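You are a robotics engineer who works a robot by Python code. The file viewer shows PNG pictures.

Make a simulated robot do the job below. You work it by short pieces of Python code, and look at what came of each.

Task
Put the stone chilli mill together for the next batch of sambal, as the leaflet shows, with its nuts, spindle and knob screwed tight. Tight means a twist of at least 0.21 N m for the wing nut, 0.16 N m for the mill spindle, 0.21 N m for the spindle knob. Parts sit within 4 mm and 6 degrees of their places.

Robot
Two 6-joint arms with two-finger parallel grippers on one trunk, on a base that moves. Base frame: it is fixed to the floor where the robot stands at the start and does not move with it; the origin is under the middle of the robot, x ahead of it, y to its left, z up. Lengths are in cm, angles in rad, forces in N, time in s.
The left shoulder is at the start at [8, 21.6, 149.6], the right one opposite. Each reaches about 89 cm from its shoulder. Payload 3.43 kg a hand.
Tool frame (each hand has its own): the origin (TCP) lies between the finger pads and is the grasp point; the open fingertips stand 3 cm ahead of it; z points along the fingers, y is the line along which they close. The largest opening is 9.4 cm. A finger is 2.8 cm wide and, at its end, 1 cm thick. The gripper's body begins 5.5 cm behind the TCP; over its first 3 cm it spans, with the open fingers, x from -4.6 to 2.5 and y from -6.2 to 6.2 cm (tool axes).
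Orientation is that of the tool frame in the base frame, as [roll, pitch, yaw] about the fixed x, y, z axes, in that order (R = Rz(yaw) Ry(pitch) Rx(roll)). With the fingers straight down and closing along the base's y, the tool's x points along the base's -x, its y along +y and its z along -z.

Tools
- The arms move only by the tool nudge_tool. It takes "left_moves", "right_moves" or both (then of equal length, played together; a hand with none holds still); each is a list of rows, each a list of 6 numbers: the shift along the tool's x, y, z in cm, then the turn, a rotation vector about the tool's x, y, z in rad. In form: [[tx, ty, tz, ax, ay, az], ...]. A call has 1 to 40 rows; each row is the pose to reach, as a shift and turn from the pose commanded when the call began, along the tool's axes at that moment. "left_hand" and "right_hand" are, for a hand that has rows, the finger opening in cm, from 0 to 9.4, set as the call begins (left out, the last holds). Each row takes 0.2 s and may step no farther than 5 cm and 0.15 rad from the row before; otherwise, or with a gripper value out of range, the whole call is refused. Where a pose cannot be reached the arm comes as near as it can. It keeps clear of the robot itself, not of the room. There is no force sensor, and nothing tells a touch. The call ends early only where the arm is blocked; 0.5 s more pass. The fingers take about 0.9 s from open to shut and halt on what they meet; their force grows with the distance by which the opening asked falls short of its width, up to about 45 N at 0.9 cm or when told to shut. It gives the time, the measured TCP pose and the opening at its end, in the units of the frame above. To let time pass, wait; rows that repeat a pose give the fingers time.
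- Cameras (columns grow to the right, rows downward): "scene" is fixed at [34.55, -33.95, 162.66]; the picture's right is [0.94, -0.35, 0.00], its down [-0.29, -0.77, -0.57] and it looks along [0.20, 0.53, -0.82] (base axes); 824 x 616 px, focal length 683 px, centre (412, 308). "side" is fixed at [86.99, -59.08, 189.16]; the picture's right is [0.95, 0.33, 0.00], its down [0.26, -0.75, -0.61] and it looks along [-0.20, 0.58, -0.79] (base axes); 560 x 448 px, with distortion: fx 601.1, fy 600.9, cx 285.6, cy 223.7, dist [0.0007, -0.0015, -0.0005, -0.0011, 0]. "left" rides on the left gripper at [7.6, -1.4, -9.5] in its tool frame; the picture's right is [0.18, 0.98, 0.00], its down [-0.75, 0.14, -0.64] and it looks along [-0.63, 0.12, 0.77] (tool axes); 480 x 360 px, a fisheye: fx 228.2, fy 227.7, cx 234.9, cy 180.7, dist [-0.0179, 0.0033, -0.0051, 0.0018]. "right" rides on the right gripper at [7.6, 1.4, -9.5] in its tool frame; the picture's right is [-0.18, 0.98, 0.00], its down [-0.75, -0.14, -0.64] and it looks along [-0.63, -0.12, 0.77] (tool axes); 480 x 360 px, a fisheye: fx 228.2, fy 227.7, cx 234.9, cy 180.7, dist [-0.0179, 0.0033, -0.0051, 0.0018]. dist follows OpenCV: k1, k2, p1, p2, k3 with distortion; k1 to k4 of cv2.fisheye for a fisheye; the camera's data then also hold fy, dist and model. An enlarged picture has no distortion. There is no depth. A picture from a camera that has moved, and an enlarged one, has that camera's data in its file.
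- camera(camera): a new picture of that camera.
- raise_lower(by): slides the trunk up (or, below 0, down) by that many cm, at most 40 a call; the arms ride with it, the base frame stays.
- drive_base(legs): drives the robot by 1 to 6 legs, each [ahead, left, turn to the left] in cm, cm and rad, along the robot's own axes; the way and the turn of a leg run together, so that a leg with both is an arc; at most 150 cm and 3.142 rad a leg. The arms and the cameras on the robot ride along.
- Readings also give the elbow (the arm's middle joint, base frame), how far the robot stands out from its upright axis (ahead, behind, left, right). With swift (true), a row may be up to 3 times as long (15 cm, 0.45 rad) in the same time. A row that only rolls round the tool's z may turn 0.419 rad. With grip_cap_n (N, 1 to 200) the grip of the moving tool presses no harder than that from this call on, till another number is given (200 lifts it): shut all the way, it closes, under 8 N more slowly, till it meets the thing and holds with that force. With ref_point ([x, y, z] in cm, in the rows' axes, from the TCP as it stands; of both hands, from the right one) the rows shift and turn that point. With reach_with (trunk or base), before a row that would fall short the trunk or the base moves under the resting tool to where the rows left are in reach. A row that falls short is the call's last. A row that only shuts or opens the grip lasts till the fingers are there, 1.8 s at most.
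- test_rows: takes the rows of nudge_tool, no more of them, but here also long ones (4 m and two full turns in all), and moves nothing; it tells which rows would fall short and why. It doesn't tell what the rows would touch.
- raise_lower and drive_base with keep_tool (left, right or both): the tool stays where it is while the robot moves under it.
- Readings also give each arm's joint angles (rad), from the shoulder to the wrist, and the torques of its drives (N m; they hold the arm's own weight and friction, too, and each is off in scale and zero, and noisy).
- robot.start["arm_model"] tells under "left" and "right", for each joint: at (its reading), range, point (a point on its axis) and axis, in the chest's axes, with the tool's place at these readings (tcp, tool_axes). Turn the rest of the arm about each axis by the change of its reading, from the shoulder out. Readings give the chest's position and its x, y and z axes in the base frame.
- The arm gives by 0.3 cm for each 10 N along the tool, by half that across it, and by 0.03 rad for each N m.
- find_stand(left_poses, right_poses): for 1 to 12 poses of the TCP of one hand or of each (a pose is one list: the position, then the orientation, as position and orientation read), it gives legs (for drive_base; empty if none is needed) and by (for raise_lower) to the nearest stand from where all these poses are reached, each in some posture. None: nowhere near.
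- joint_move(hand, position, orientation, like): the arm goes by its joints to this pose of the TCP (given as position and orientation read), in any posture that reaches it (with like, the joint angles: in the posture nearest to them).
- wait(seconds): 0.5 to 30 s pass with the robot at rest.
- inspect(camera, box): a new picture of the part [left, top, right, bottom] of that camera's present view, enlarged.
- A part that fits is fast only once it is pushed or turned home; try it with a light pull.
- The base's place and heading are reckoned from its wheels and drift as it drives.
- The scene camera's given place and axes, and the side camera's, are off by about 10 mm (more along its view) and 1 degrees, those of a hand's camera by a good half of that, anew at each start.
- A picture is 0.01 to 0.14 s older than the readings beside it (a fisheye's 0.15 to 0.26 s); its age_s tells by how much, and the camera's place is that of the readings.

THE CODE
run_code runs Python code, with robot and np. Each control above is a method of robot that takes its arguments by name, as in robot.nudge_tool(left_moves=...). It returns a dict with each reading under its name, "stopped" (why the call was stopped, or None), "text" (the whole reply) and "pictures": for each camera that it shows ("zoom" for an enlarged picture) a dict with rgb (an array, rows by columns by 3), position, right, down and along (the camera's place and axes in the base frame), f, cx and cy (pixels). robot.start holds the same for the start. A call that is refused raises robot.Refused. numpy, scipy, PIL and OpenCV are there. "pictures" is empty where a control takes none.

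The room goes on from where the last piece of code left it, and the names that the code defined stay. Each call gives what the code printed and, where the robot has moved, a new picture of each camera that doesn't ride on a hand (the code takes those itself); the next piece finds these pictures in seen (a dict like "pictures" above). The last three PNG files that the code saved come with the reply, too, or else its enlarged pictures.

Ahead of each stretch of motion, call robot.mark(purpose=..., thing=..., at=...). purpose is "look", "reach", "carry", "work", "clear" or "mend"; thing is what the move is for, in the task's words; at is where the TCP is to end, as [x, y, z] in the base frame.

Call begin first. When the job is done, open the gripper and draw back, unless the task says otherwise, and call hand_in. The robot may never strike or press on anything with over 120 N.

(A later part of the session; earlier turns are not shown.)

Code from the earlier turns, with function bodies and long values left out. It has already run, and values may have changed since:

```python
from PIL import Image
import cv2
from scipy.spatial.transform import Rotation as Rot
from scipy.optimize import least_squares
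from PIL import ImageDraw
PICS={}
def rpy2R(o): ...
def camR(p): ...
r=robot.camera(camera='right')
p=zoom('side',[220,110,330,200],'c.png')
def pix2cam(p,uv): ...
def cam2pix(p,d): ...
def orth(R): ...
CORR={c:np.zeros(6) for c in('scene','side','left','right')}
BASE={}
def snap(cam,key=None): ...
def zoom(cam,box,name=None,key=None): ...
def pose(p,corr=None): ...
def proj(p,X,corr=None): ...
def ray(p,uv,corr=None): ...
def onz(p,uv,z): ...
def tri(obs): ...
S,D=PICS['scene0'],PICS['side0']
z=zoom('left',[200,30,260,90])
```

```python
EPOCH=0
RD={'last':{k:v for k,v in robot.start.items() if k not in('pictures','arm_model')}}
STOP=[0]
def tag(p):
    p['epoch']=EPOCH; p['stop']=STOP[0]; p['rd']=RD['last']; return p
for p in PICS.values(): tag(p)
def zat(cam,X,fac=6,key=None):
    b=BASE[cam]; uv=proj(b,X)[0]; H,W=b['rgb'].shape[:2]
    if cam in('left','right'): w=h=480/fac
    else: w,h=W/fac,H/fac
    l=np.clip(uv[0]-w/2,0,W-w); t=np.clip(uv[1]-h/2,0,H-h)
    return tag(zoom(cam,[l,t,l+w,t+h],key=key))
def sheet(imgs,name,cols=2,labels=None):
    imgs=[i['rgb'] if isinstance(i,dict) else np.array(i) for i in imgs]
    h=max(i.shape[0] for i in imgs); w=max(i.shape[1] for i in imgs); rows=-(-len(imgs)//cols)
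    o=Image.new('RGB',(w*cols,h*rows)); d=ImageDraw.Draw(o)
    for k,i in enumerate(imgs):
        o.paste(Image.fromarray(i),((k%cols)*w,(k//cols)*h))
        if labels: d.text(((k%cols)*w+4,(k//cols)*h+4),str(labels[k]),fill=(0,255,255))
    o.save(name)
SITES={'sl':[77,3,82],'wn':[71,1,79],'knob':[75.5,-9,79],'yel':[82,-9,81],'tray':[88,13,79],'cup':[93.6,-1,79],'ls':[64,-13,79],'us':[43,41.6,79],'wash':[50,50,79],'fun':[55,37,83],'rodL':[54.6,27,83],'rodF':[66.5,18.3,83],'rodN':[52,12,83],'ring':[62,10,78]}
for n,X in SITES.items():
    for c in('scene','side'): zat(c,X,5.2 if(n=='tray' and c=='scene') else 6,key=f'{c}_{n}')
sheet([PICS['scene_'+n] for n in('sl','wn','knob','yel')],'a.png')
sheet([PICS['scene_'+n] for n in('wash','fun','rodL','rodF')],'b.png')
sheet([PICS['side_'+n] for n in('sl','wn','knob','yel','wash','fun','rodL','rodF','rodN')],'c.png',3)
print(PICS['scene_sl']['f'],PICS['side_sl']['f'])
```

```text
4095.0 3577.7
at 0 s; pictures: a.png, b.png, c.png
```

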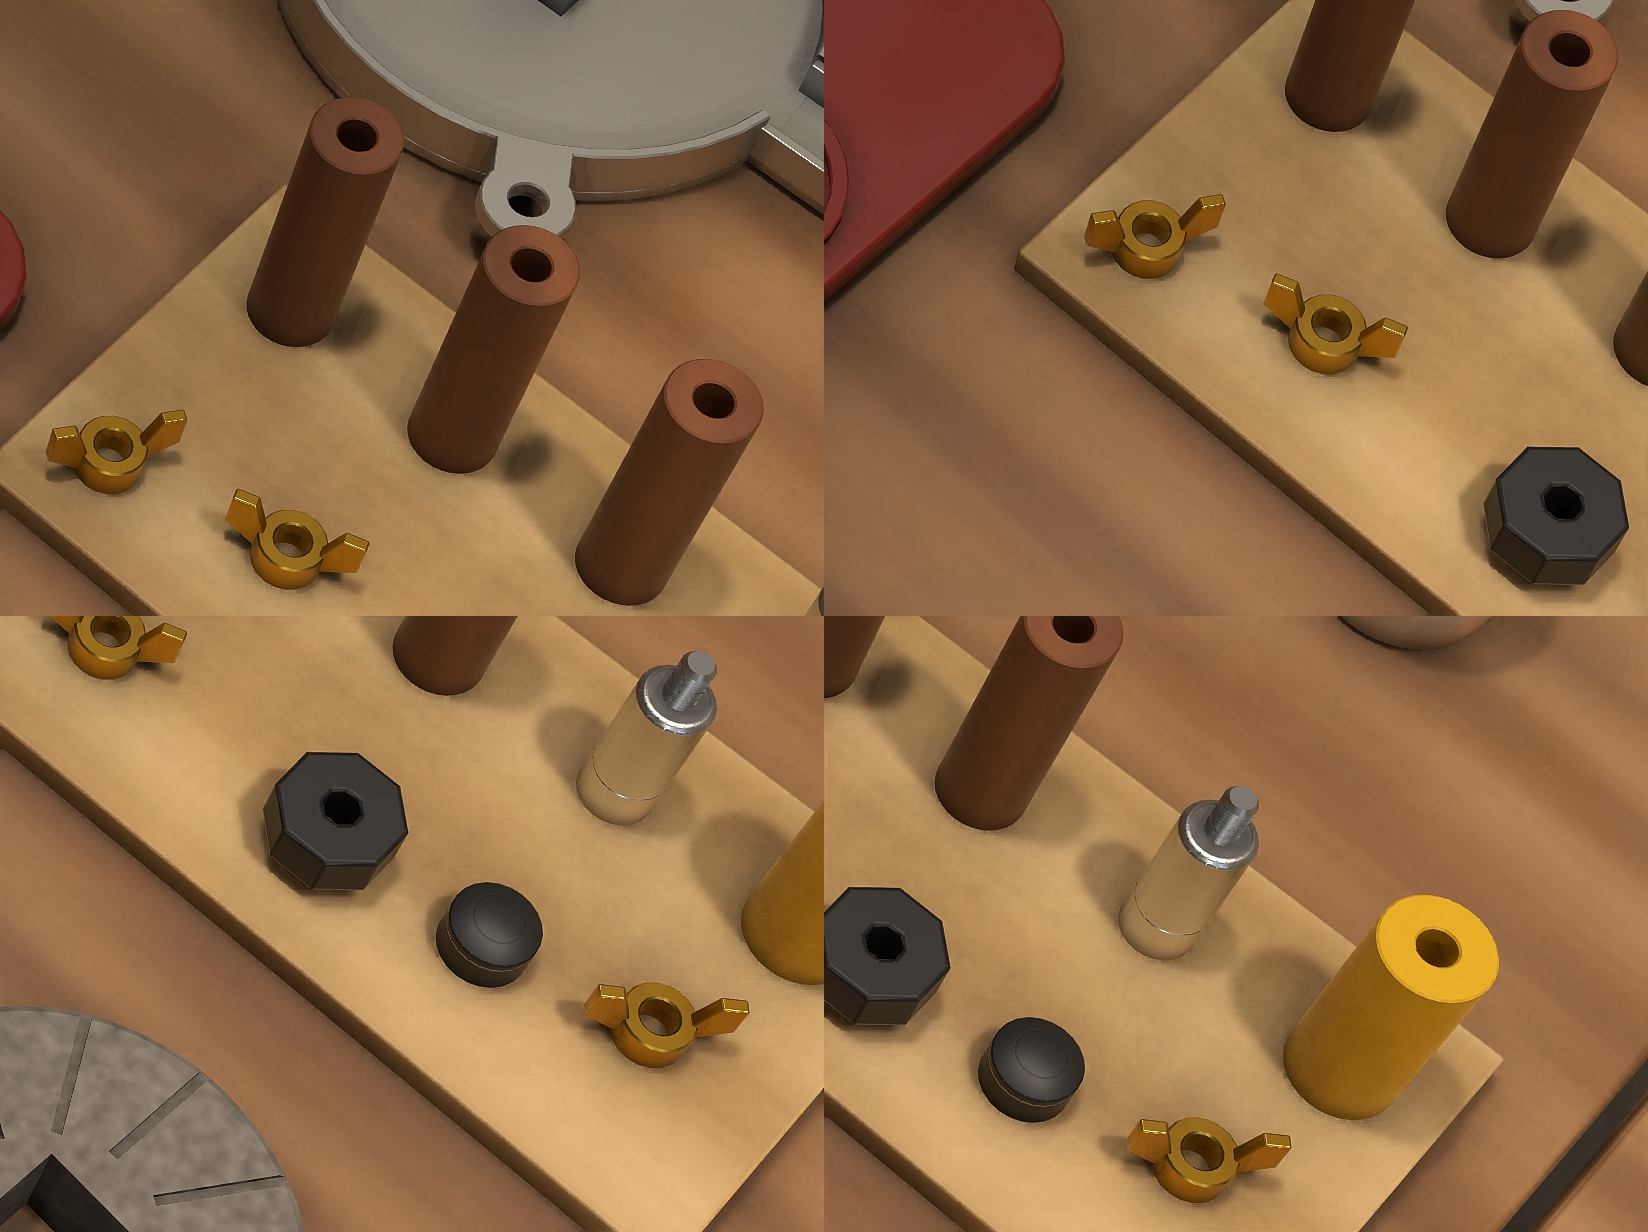

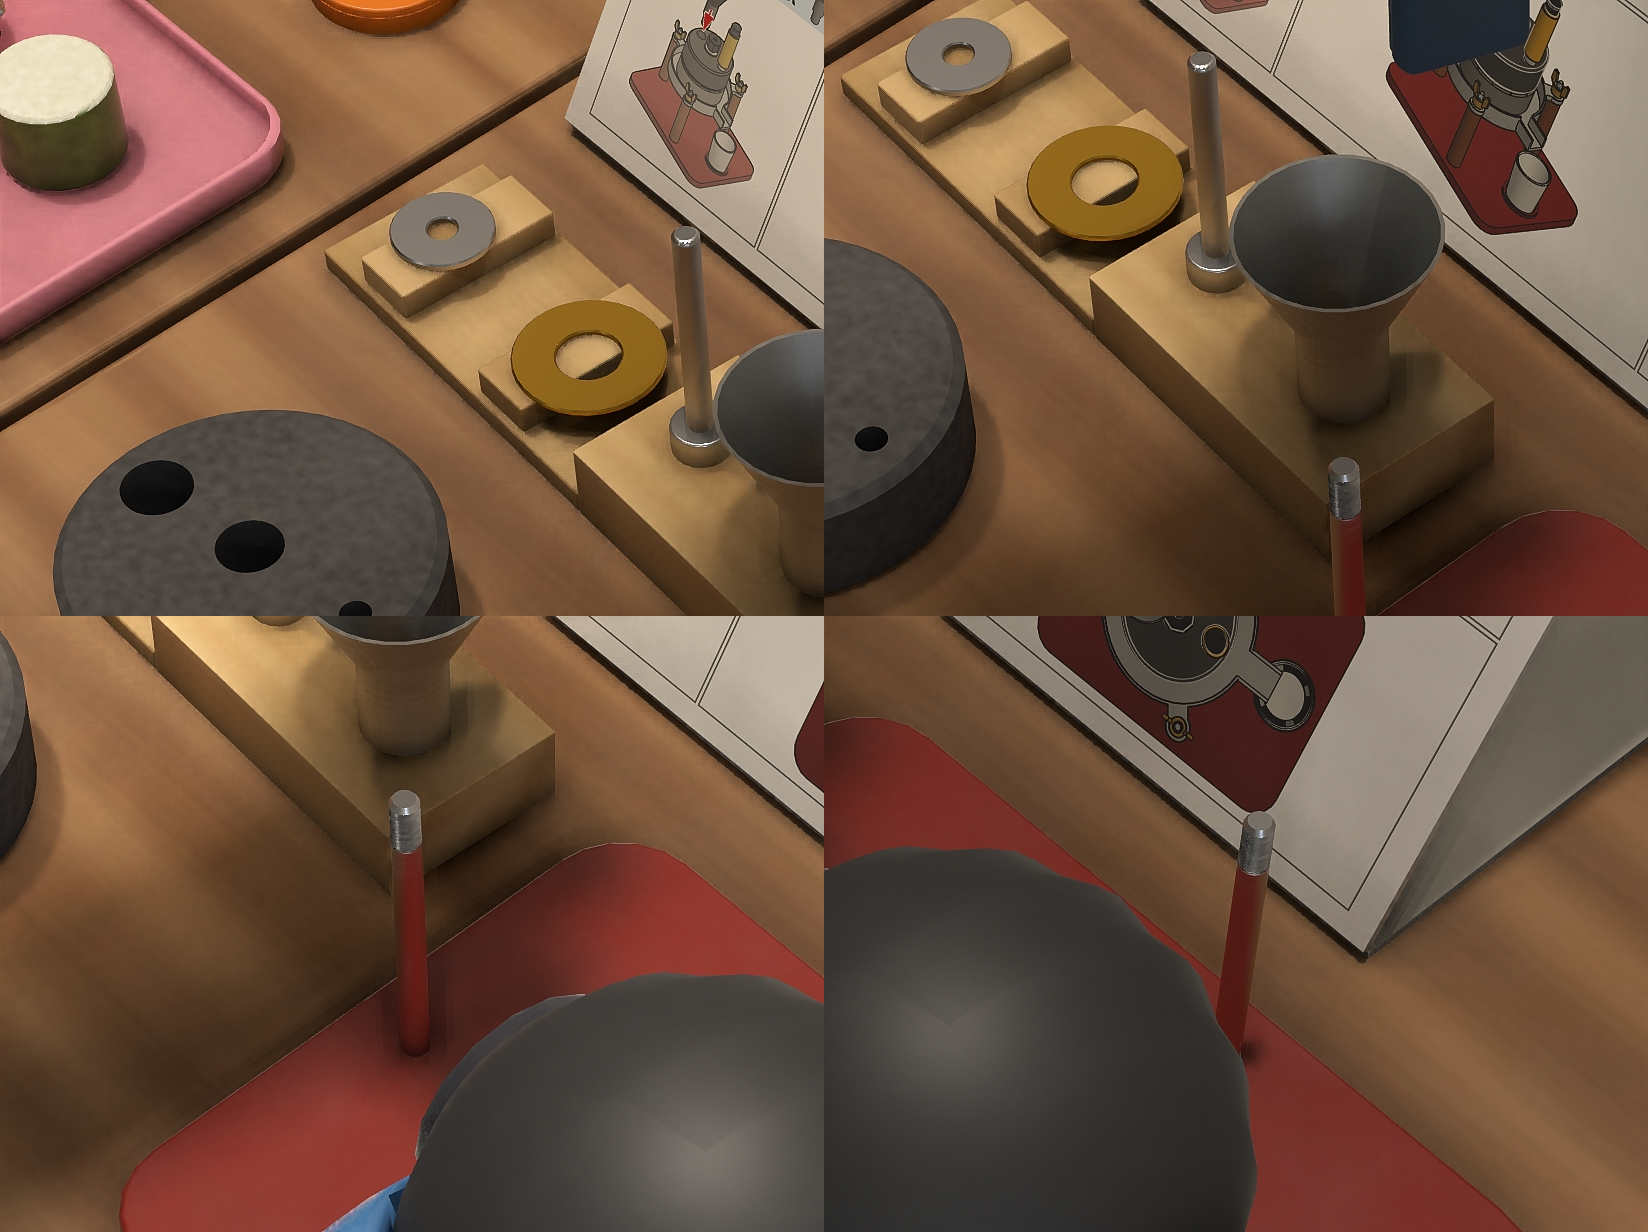

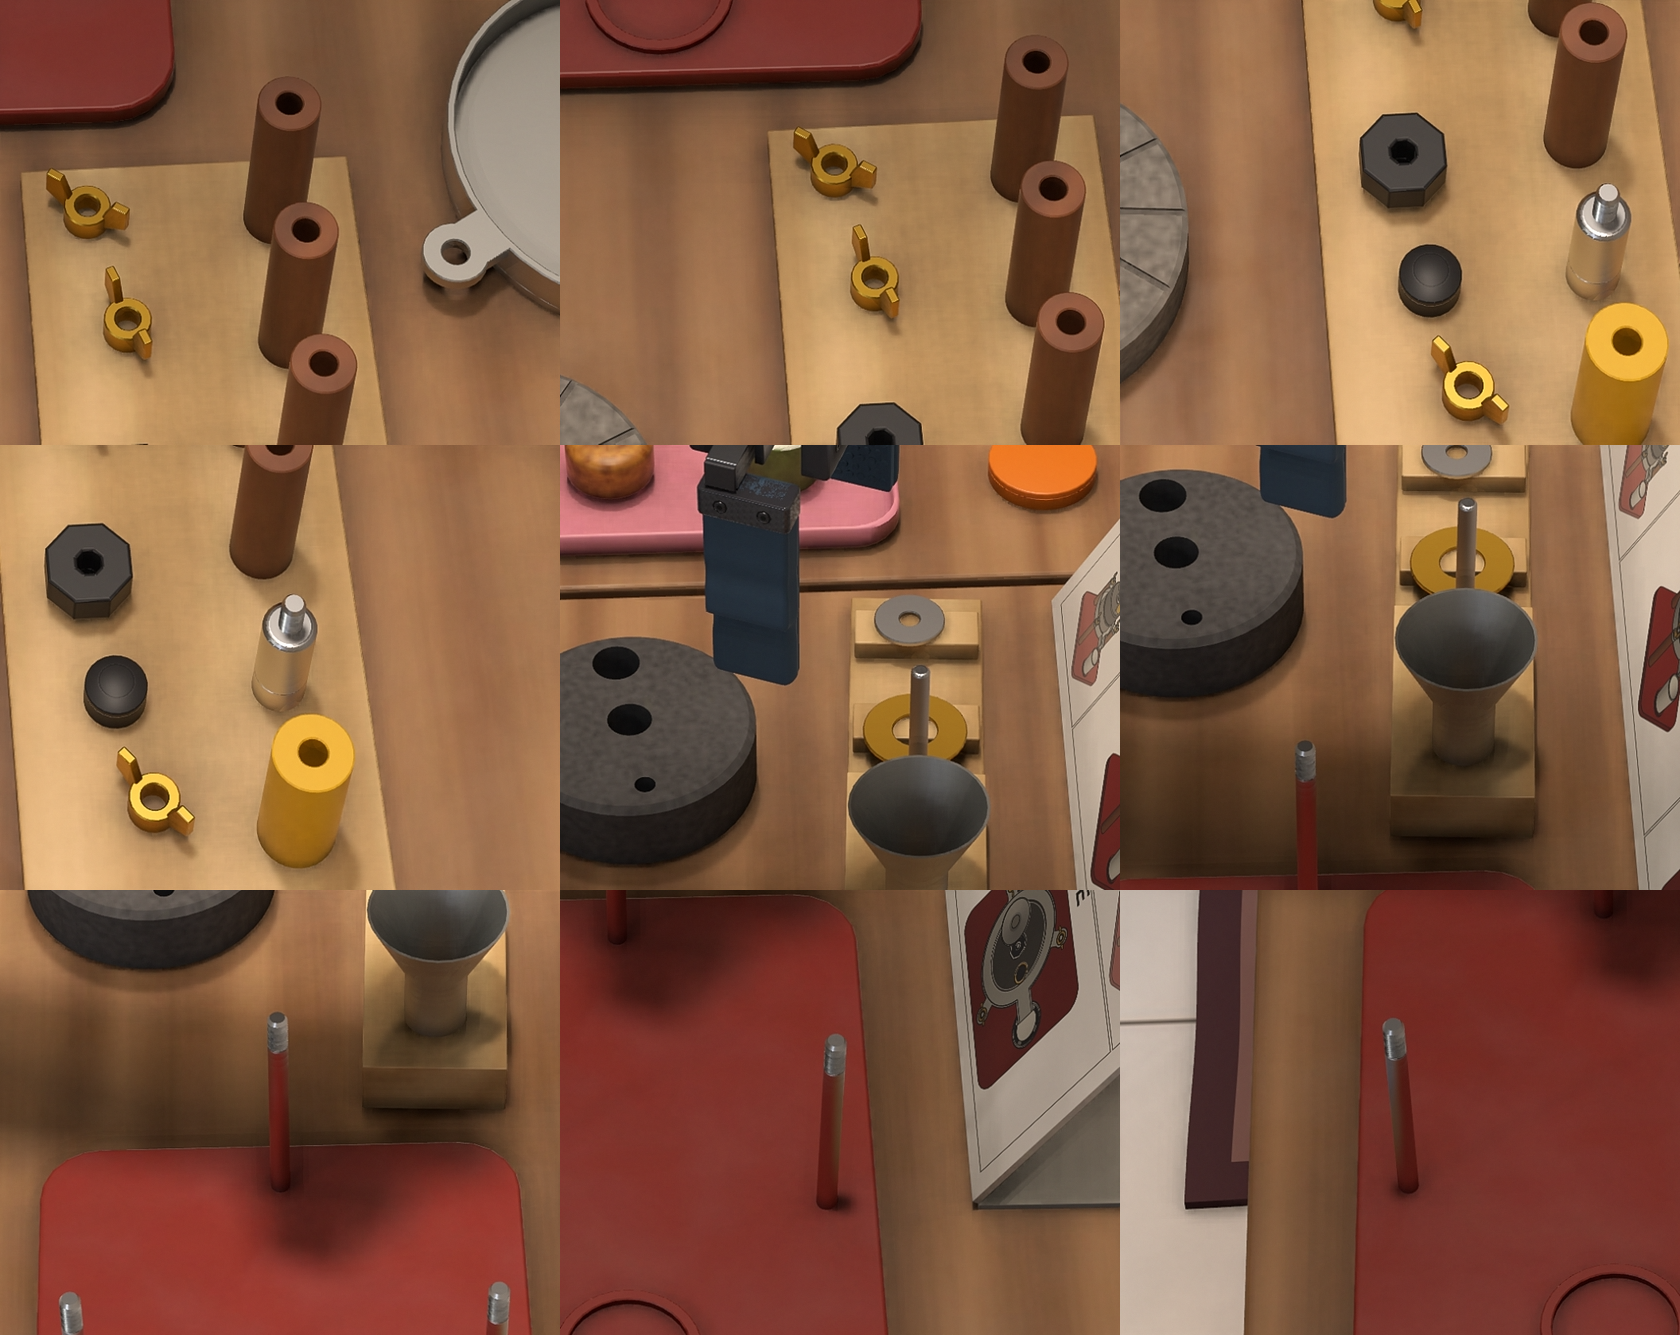

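```python
sheet([PICS['scene_'+n] for n in('tray','cup','ls','us')],'a.png')
sheet([PICS['side_'+n] for n in('tray','cup','ls','us','ring')],'b.png',3)
L=[]
for n,X in [('rodL',[54.6,27,83]),('rodN',[52,12,83]),('rodF',[66.5,18.3,83]),('us',[43,41.6,80]),('wash',[52,46,80]),('fun',[55,37,83]),('ring',[62,10,78])]:
    L.append(zat('left',X,key='left_'+n))
for n,X in [('ls',[64,-13,79]),('knob',[76,-9,80]),('wn',[72,0,80]),('rodN',[52,12,83]),('ring',[62,10,78])]:
    L.append(zat('right',X,key='right_'+n))
sheet(L,'c.png',4,[p['key'] for p in L])
```

```text
at 0 s; pictures: a.png, b.png, c.png
```

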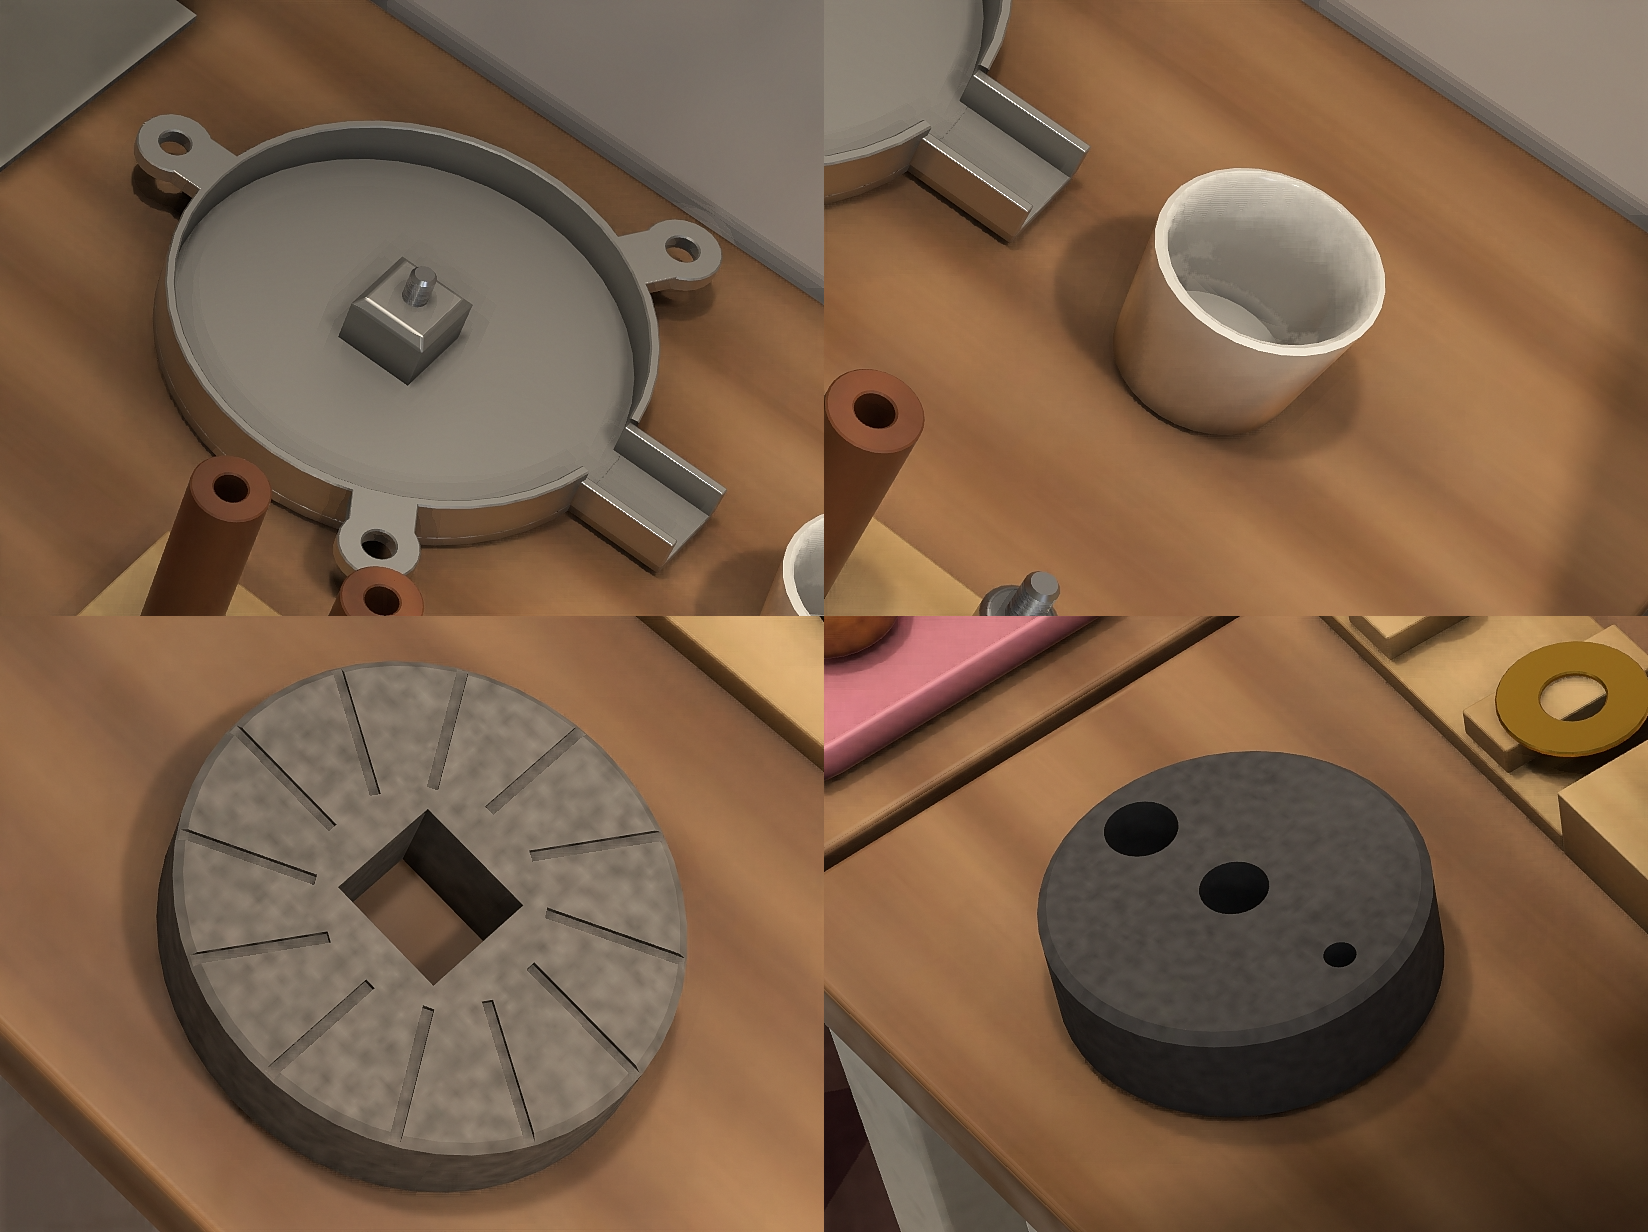

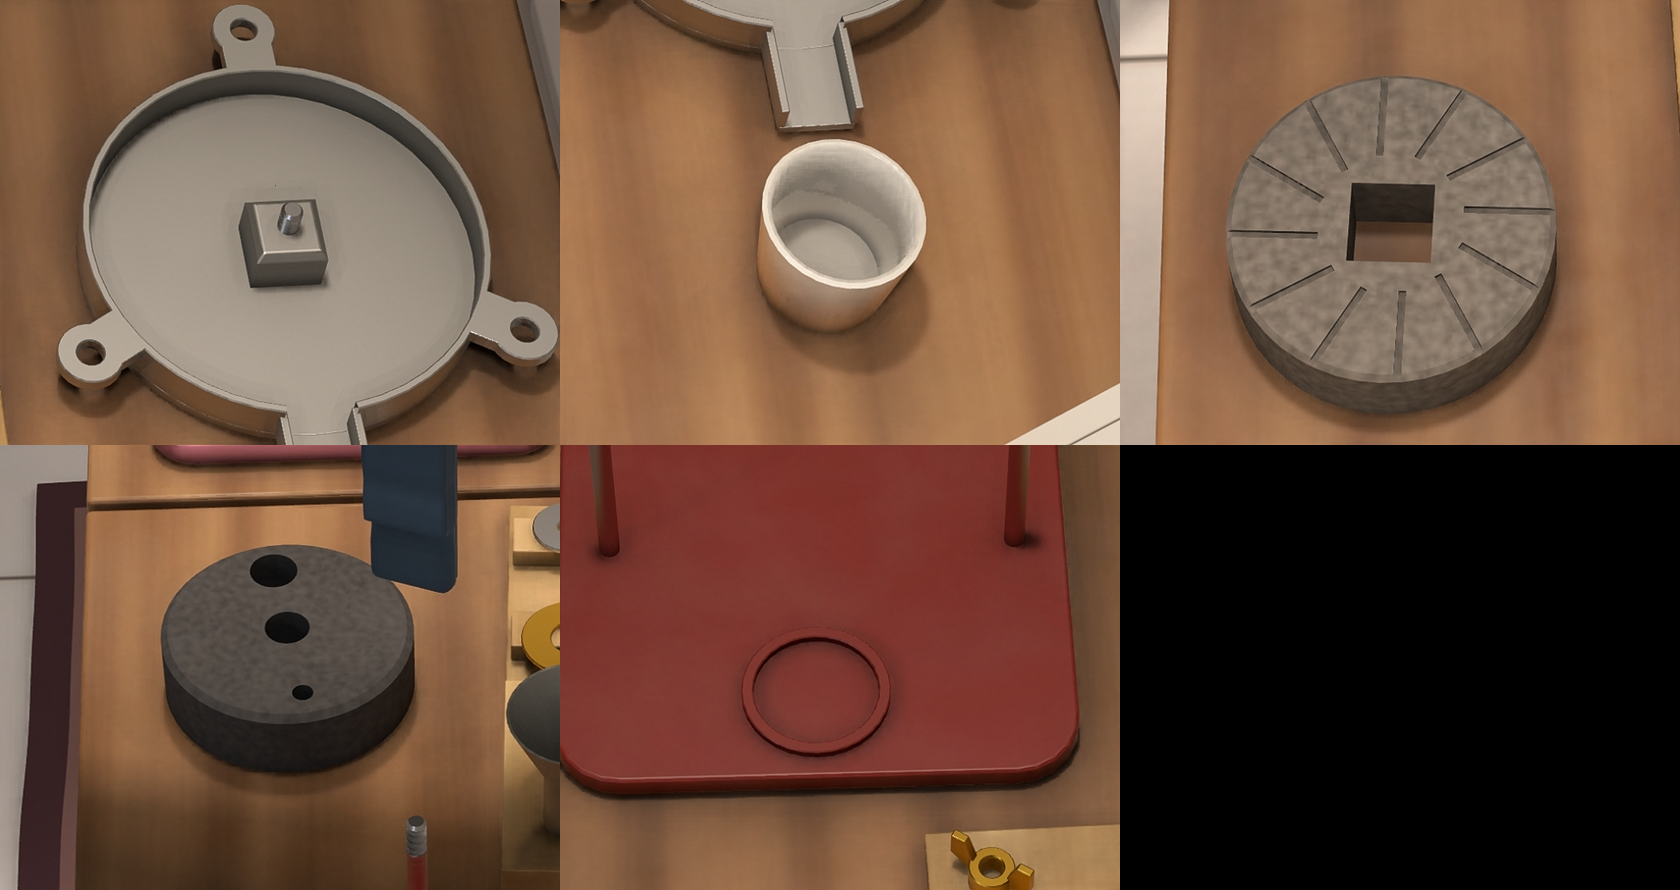

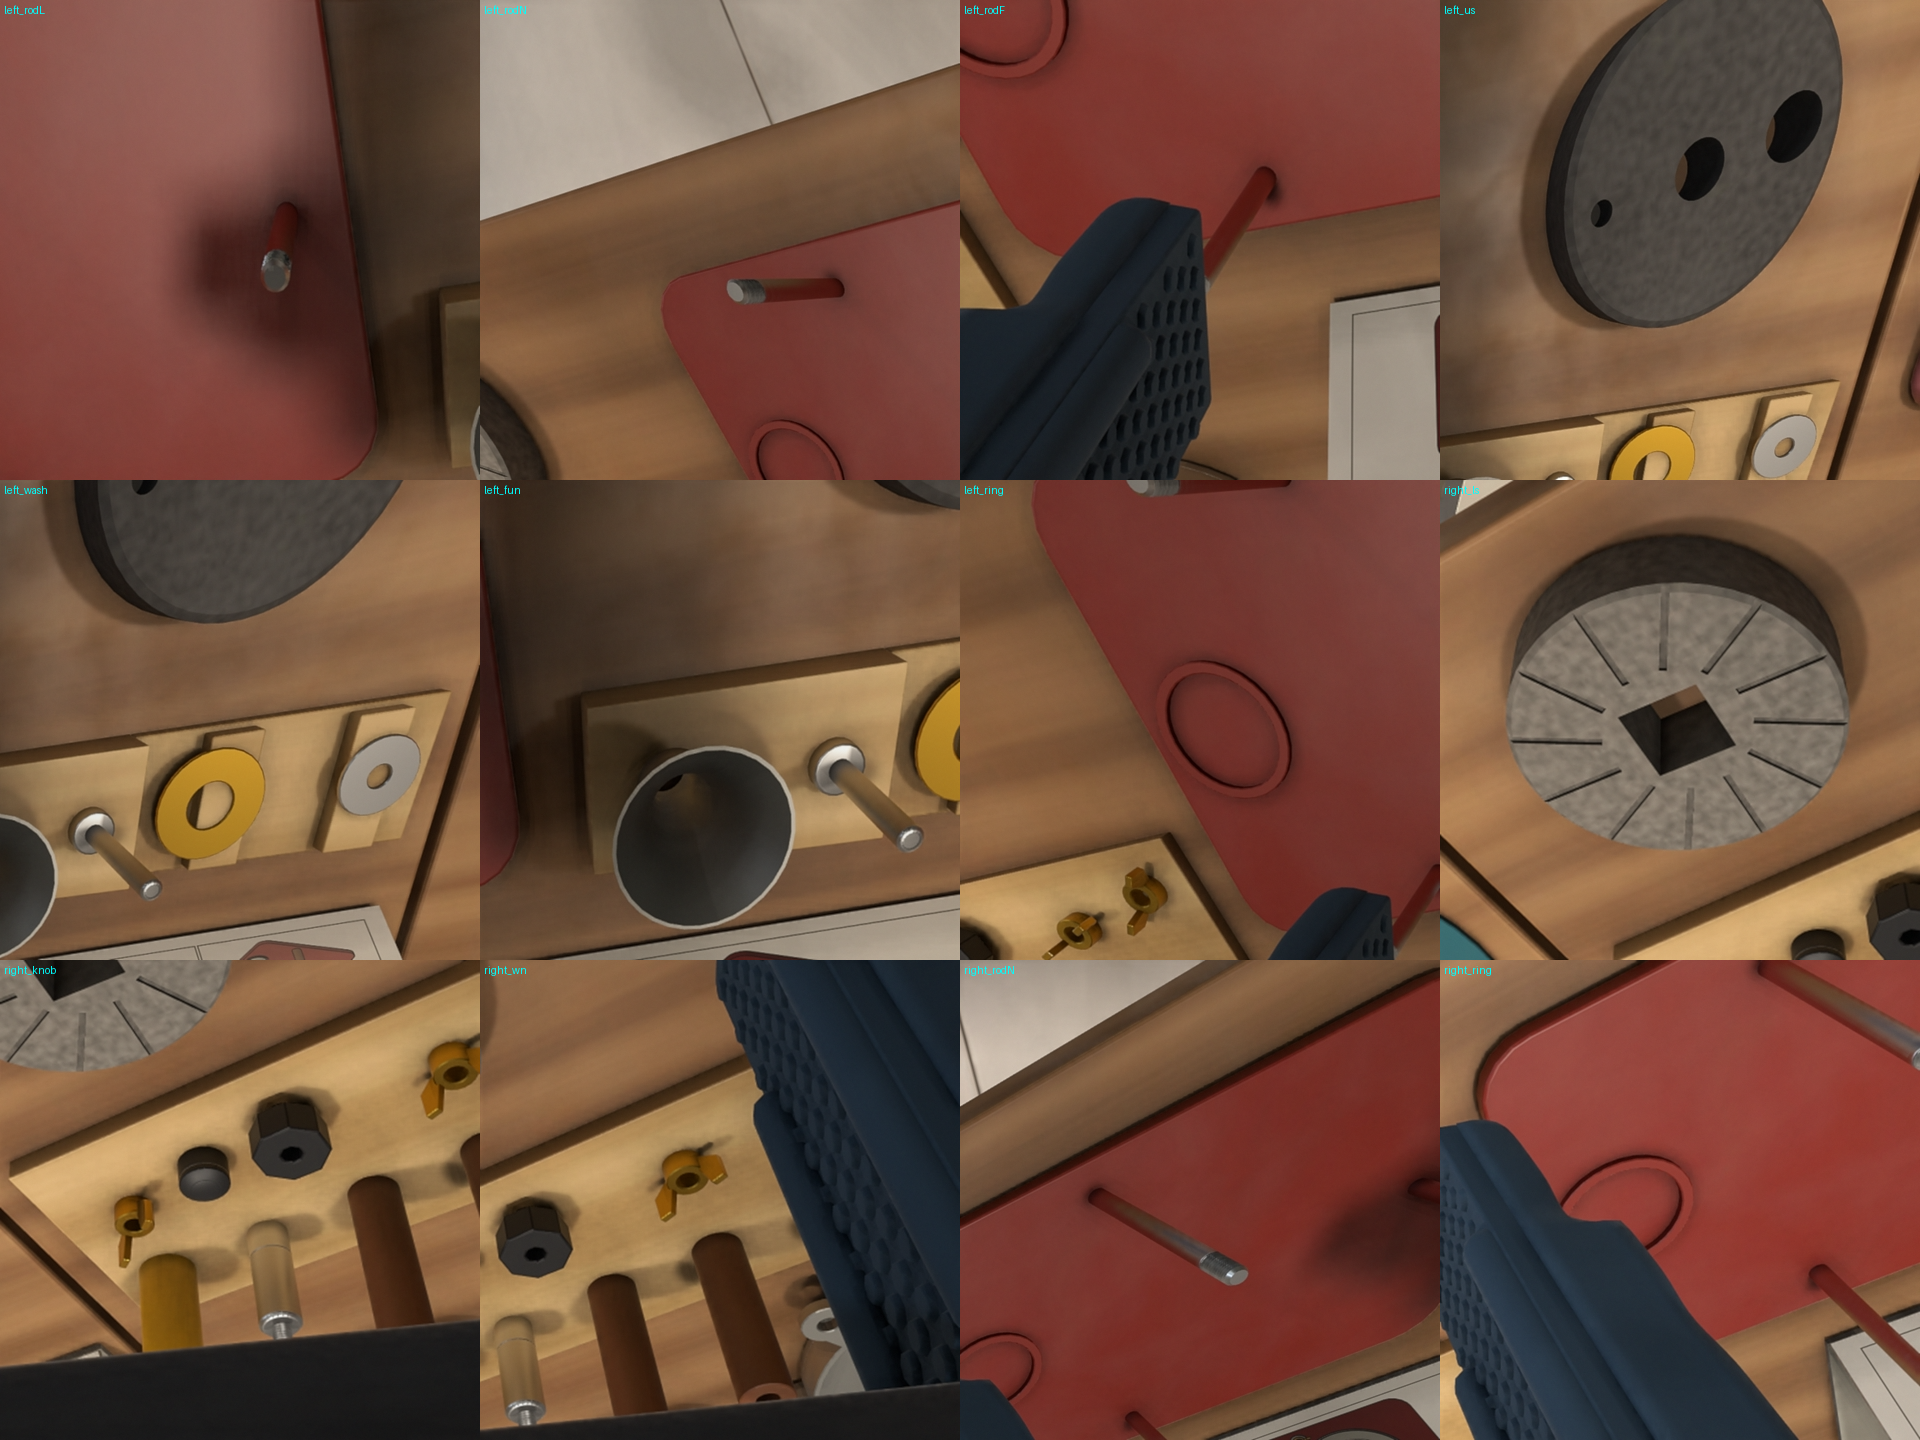

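```python
from scipy.ndimage import map_coordinates, gaussian_filter
def circ(c,r,n=72,a0=0,a1=2*np.pi,Rn=None):
    a=np.linspace(a0,a1,n,endpoint=(a1-a0<6.28)); P=np.c_[np.cos(a),np.sin(a),0*a]*r
    if Rn is not None: P=P@Rn.T
    return np.array(c)+P
def fimg(p):
    if 'fl' not in p: p['fl']=np.stack([gaussian_filter(p['rgb'][...,k].astype(np.float32),0.8) for k in range(3)],-1)
    return p['fl']
def edges(p,uv,nrm,w,pol=0):
    s=np.arange(-w,w+.01,0.25); F=fimg(p)
    Q=uv[:,None,:]+nrm[:,None,:]*s[None,:,None]
    V=np.stack([map_coordinates(F[...,k],[Q[...,1]-0.5,Q[...,0]-0.5],order=1,mode='nearest') for k in range(3)],-1)
    G=np.gradient(V,axis=1); G=gaussian_filter(G,(0,2,0)); M=np.linalg.norm(G,axis=2)
    if pol: M=M*(np.sign(G.sum(2))==pol)
    i=np.argmax(M*(1-0.3*(s/w)**2),1); m=M[np.arange(len(uv)),i]
    H,W=F.shape[:2]
    ok=(i>0)&(i<len(s)-1)&(uv[:,0]>w)&(uv[:,0]<W-w)&(uv[:,1]>w)&(uv[:,1]<H-w)&(m>0.25)
    return s[i],m,ok
def fitc(p,c,r,w=6,pol=0,arc=None,fixr=False,Rn=None,n=90):
    """fit circle (x,y at fixed z, r) in one picture; pol=+1: brighter outside"""
    c=np.array(c,float); a0,a1=arc if arc else (0,2*np.pi)
    for ww in (w,max(w/2,2.5),2.5):
        uv=proj(p,circ(c,r,n,a0,a1,Rn)); uv2=proj(p,circ(c,r,n,a0+1e-3,a1+1e-3,Rn)); tg=uv2-uv; tg/=np.linalg.norm(tg,axis=1)[:,None]
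        nr=np.c_[tg[:,1],-tg[:,0]]; nr*=np.sign(((uv-proj(p,c))*nr).sum(1))[:,None]
        s,m,ok=edges(p,uv,nr,ww,pol); E=uv+nr*s[:,None]
        if ok.sum()<8: return None
        wt=np.sqrt(np.minimum(m/np.median(m[ok]),1.5))[ok]
        f=lambda x:(((proj(p,circ([x[0],x[1],c[2]],r if fixr else x[2],n,a0,a1,Rn))-E)*nr).sum(1))[ok]*wt
        so=least_squares(f,[c[0],c[1],r],loss='cauchy',f_scale=0.6,x_scale=0.02); c[:2]=so.x[:2]; r=r if fixr else so.x[2]
    res=np.abs(so.fun)
    return dict(c=c,r=r,uv=proj(p,c)[0],inl=(res<0.8).sum()/n,E=E[ok],p=p,Rn=Rn,arc=(a0,a1))
def crop(p,uv,half,out=200,curves=(),pts=None):
    k=out/(2*half); M=np.array([[k,0,-(uv[0]-half)*k+0.5*k-0.5],[0,k,-(uv[1]-half)*k+0.5*k-0.5]])
    im=cv2.warpAffine(p['rgb'],M,(out,out),flags=cv2.INTER_CUBIC)
    for cu in curves:
        for q in (np.atleast_2d(cu)-np.array(uv)+half)*k: cv2.circle(im,(int(round((q[0]-.5)*16)),int(round((q[1]-.5)*16))),12,(0,255,0),-1,cv2.LINE_AA,4)
    return im
def showfit(f,out=200):
    cu=proj(f['p'],circ(f['c'],f['r'],24,*f['arc'],f['Rn'])); half=max(np.abs(cu-f['uv']).max()*1.35,22)
    return crop(f['p'],f['uv'],half,out,[cu,f['uv']])
HP={
'scene_sl':dict(sl1=(357,135),sl2=(531,265),sl3=(713,400),wn1=(113,443),wn2=(293,540)),
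'scene_knob':dict(knob=(342,190),wn3=(660,401),spt=(699,48)),
'scene_yel':dict(yel=(614,331)),
'scene_wash':dict(sw=(442,228),bw=(588,354),pin=(685,234)),
'scene_fun':dict(fun=(514,232),rodL=(520,466)),
'scene_rodF':dict(rodF=(435,205)),
'scene_tray':dict(earL=(175,142),earF=(682,249),earN=(379,544),stud=(424,274)),
'scene_cup':dict(cup=(446,261)),
'scene_ls':dict(q1=(428,193),q2=(523,289),q3=(433,369),q4=(338,271)),
'scene_us':dict(feed=(317,212),uc=(410,271),small=(515,338)),
'side_sl':dict(sl1=(289,103),sl2=(306,230),sl3=(324,363),wn1=(87,205),wn2=(128,318)),
'side_knob':dict(knob=(283,151),spt=(488,191),wn3=(349,385),yel=(507,341)),
'side_wash':dict(sw=(349,173),bw=(355,284),pin=(360,225),fun=(358,360)),
'side_rodL':dict(rodL=(278,127)),'side_rodF':dict(rodF=(276,150)),'side_rodN':dict(rodN=(273,134)),
'side_tray':dict(earL=(243,29),earN=(90,352),earF=(525,329),stud=(293,209)),
'side_cup':dict(cup=(283,213)),
'side_ls':dict(q4=(232,183),q1=(315,185),q2=(311,262),q3=(226,260)),
'side_us':dict(feed=(273,125),uc=(287,182),small=(302,247)),
'side_ring':dict(ring=(256,245)),
'left_rodL':dict(rodL=(275,277)),'left_rodN':dict(rodN=(258,291)),
'left_us':dict(small=(161,213),uc=(260,169),feed=(354,127)),
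'left_wash':dict(bw=(210,324),sw=(380,296)),'left_fun':dict(fun=(224,357),pin=(430,359)),'left_ring':dict(ring=(264,249)),
'right_ls':dict(q4=(256,205),q1=(296,265),q2=(221,295),q3=(178,237)),'right_knob':dict(knob=(291,193),wn3=(133,264),wn2=(456,113)),'right_rodN':dict(rodN=(276,317))}
OBS=[dict(k=k,n=n,uv=np.array(uv,float)+.5,s=1.5) for k,d in HP.items() for n,uv in d.items()]
PT={}
for n in sorted({o['n'] for o in OBS}):
    X,e=tri([(PICS[o['k']],o['uv']) for o in OBS if o['n']==n]); PT[n]=X; print(n,X,e)
```

```text
bw [53.977 48.695 77.336] [0.755 0.276 0.575]
cup [93.6   -1.292 80.925] [0.322 0.322]
earF [97.232 12.308 78.11 ] [0.203 0.203]
earL [84.876 21.346 78.412] [0.068 0.068]
earN [82.892  6.024 78.677] [0.197 0.197]
feed [40.865 45.998 79.84 ] [0.887 0.241 0.848]
fun [57.523 37.815 84.318] [0.636 0.316 0.488]
knob [75.02  -6.472 79.651] [0.305 0.335 0.057]
pin [55.772 43.444 86.149] [0.644 0.313 0.414]
q1 [ 64.944 -11.352  79.675] [0.387 0.343 0.13 ]
q2 [ 65.784 -13.931  79.663] [0.414 0.351 0.133]
q3 [ 63.156 -14.793  79.699] [0.454 0.355 0.166]
q4 [ 62.335 -12.197  79.69 ] [0.408 0.343 0.15 ]
ring [61.153  9.036 77.357] [0.257 0.257]
rodF [66.347 17.771 87.786] [0.064 0.064]
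rodL [54.244 27.791 87.172] [0.546 0.268 0.507]
rodN [51.639 12.642 87.579] [0.199 0.393 0.266]
sl1 [76.359  5.824 85.305] [0.14 0.14]
sl2 [78.254  1.335 85.257] [0.196 0.196]
sl3 [80.153 -3.151 85.231] [0.252 0.252]
small [44.664 39.689 79.605] [0.791 0.231 0.73 ]
spt [82.023 -7.668 83.798] [0.301 0.301]
stud [88.346 13.28  79.891] [0.142 0.142]
sw [51.521 55.334 77.353] [0.87  0.246 0.673]
uc [42.659 43.067 79.67 ] [0.856 0.236 0.809]
wn1 [70.116  3.413 78.954] [0.18 0.18]
wn2 [72.866 -0.143 78.608] [0.179 0.271 0.142]
wn3 [ 79.376 -13.13   78.673] [0.395 0.37  0.029]
yel [ 83.943 -12.211  83.714] [0.39 0.39]
at 0 s; pictures: none, as the robot has not moved
```

```python
CAMS=['scene','side','left','right']
MOUNT={'left':np.array([7.6,-1.4,-9.5]),'right':np.array([7.6,1.4,-9.5])}
NOISE={}; DRIFT={}
REFEP=[0]
SAMEZ=[['sl1','sl2','sl3'],['wn1','wn2','wn3'],['earL','earF','earN'],['rodL','rodF','rodN'],['q1','q2','q3','q4'],['feed','uc','small']]
def pose(p,corr=None):
    c=CORR[p['cam']]; R0=p['R0']; t=p['t0']+R0@c[:3]; R=R0@Rot.from_rotvec(c[3:]).as_matrix()
    if p['cam'] in MOUNT:
        nz=NOISE.get((p['cam'],p.get('stop')))
        if nz is not None: t=t+nz[:3]; R=Rot.from_rotvec(nz[3:]).as_matrix()@R
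        dr=DRIFT.get(p.get('epoch'))
        if dr is not None:
            Q=Rot.from_rotvec([0,0,dr[2]]).as_matrix(); t=Q@t+[dr[0],dr[1],0]; R=Q@R
    return R@R0.T@p['Rp'],t
SN=[0.05,0.002]
def BA(verbose=True,extra=None):
    names=sorted({o['n'] for o in OBS if not o['n'].startswith('@')}); ni={n:i for i,n in enumerate(names)}
    tn=sorted({o['n'] for o in OBS if o['n'].startswith('@')}); 
    for n in tn: ni[n]=len(ni)
    names=names+tn
    ps=[PICS[o['k']] for o in OBS]
    stops=sorted({(p['cam'],p['stop']) for p in ps if p['cam'] in MOUNT}); si={s:i for i,s in enumerate(stops)}
    eps=sorted({p['epoch'] for p in ps if p['cam'] in MOUNT and p['epoch']!=REFEP[0]}); ei={e:i for i,e in enumerate(eps)}
    R0=np.array([p['R0'] for p in ps]); t0=np.array([p['t0'] for p in ps])
    d0=np.array([p['R0'].T@p['Rp']@pix2cam(p,o['uv'])[0] for p,o in zip(ps,OBS)])
    e1=np.cross(d0,[0,1,0]); e1/=np.linalg.norm(e1,axis=1)[:,None]; e2=np.cross(d0,e1)
    w=np.array([p['f']/o['s'] for p,o in zip(ps,OBS)])
    ci=np.array([CAMS.index(p['cam']) for p in ps]); pi=np.array([ni[o['n']] for o in OBS])
    sidx=np.array([si.get((p['cam'],p['stop']),-1) for p in ps]); eidx=np.array([ei.get(p['epoch'],-1) if p['cam'] in MOUNT else -1 for p in ps])
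    # points named @L.. / @R.. ride on the tool
    tm=np.array([o['n'].startswith('@') for o in OBS]); TR=np.tile(np.eye(3),(len(OBS),1,1)); Tt=np.zeros((len(OBS),3))
    for j,(p,o) in enumerate(zip(ps,OBS)):
        if tm[j]:
            h='left' if o['n'][1]=='L' else 'right'; TR[j]=rpy2R(p['rd'][h+'_orientation']); Tt[j]=p['rd'][h+'_position']
    nS,nE,nP=len(stops),len(eps),len(names)
    x0=np.r_[np.concatenate([CORR[c] for c in CAMS]),np.ravel([NOISE.get(s,np.zeros(6)) for s in stops]),np.ravel([DRIFT.get(e,np.zeros(3)) for e in eps]),np.ravel([PT[n] for n in names])]
    pr=np.array([[1]*3+[.0175]*3]*2+[[.5]*3+[.01]*3]*2)
    def unp(x): return x[:24].reshape(4,6),x[24:24+6*nS].reshape(-1,6),x[24+6*nS:24+6*nS+3*nE].reshape(-1,3),x[24+6*nS+3*nE:].reshape(-1,3)
    def res(x):
        C,N,E,P=unp(x); N1=np.r_[N,np.zeros((1,6))]; E1=np.r_[E,np.zeros((1,3))]
        t=t0+np.einsum('nij,nj->ni',R0,C[ci,:3])+N1[sidx,:3]
        R=Rot.from_rotvec(N1[:,3:]).as_matrix()[sidx]@R0@Rot.from_rotvec(C[:,3:]).as_matrix()[ci]
        Q=Rot.from_rotvec(E1[:,2:3]*[0,0,1]).as_matrix()[eidx]
        t=np.einsum('nij,nj->ni',Q,t)+E1[eidx]*[1,1,0]; R=Q@R
        X=np.einsum('nij,nj->ni',TR,P[pi])+Tt
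        v=np.einsum('nji,nj->ni',R,X-t); v/=np.linalg.norm(v,axis=1)[:,None]
        r=np.c_[(v*e1).sum(1),(v*e2).sum(1)]*w[:,None]
        q=(r**2).sum(1); rr=r*np.sqrt(9*np.log1p(q/9)/np.maximum(q,1e-12))[:,None]
        o=[rr.ravel(),(C/pr).ravel(),(N/([SN[0]]*3+[SN[1]]*3)).ravel(),(E/[3,3,.04]).ravel(),((P-x0[-3*nP:].reshape(-1,3))/20).ravel()]
        for g in SAMEZ:
            z=np.array([P[ni[n],2] for n in g if n in ni])
            if len(z)>1:o.append((z-z.mean())/0.01)
        if extra: o.append(extra(lambda n:P[ni[n]]))
        res.r=r
        return np.concatenate(o)
    x=x0.copy()
    for it in range(40):
        f=res(x); J=np.empty((len(f),len(x)))
        for j in range(len(x)):
            y=x.copy(); y[j]+=1e-6; J[:,j]=(res(y)-f)/1e-6
        H=J.T@J; dx=-np.linalg.solve(H,J.T@f); a=1
        while (res(x+a*dx)**2).sum()>(f**2).sum() and a>1e-3: a/=2
        x=x+a*dx
        if np.abs(a*dx).max()<3e-4: break
    f=res(x); C,N,E,P=unp(x); sd=np.sqrt(np.diag(np.linalg.inv(H))); sC,sN,sE,sP=unp(sd)
    for c,v in zip(CAMS,C): CORR[c]=v.copy()
    for s,v in zip(stops,N): NOISE[s]=v.copy()
    for e,v in zip(eps,E): DRIFT[e]=v.copy()
    for n,v,s in zip(names,P,sP): PT[n]=v.copy(); SD[n]=s
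    for o,r in zip(OBS,res.r): o['e']=np.linalg.norm(r)*o['s']
    if verbose:
        print('it',it,'chi2',(f**2).sum().round(1),'dof',len(f)-len(x)-3*nP)
        for c,v,s in zip(CAMS,C,sC): print(c,v[:3],np.degrees(v[3:]),'sd',s[:3],np.degrees(s[3:]))
        print('drift',DRIFT); print('worst',[(o['k'],o['n'],round(o['e'],1)) for o in sorted(OBS,key=lambda o:-o['e']/o['s'])[:6]])
SD={}
BA()
RAD=dict(sl1=.42,sl2=.42,sl3=.42,wn1=.42,wn2=.42,wn3=.42,knob=.43,spt=.28,yel=.46,sw=.45,bw=.93,pin=.26,fun=2.7,rodL=.28,rodF=.28,rodN=.28,earL=.5,earF=.5,earN=.5,stud=.28,cup=2.6,feed=1.0,uc=.92,small=.43,ring=2.55)
fits=[]
for o in OBS:
    if o['n'] in RAD:
        p=PICS[o['k']]; f=fitc(p,onz(p,o['uv'],PT[o['n']][2]),RAD[o['n']],w=4); o['fit']=f
        if f: fits.append((o,f))
sheet([showfit(f,170) for o,f in fits],'a.png',11,[f"{o['k'][:2]} {o['n']} {f['r']:.3f} {f['inl']:.2f}" for o,f in fits])
```

```text
it 8 chi2 15.2 dof 80
scene [-0.396  0.192 -1.576] [ 0.204 -0.202  0.425] sd [0.464 0.465 0.519] [0.256 0.283 0.309]
side [-0.206 -0.082  0.983] [ 0.07 -0.01 -0.4 ] sd [0.61  0.553 0.783] [0.222 0.283 0.324]
left [0.022 0.17  0.179] [-0.303 -0.347 -0.369] sd [0.407 0.362 0.371] [0.382 0.341 0.322]
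right [ 0.015 -0.018  0.107] [ 0.157  0.027 -0.159] sd [0.363 0.362 0.349] [0.312 0.372 0.334]
drift {}
worst [('left_fun', 'fun', np.float64(2.0)), ('scene_fun', 'fun', np.float64(1.8)), ('right_knob', 'wn2', np.float64(1.1)), ('left_fun', 'pin', np.float64(1.0)), ('left_wash', 'sw', np.float64(0.9)), ('scene_sl', 'wn2', np.float64(0.9))]
at 0 s; pictures: a.png
```

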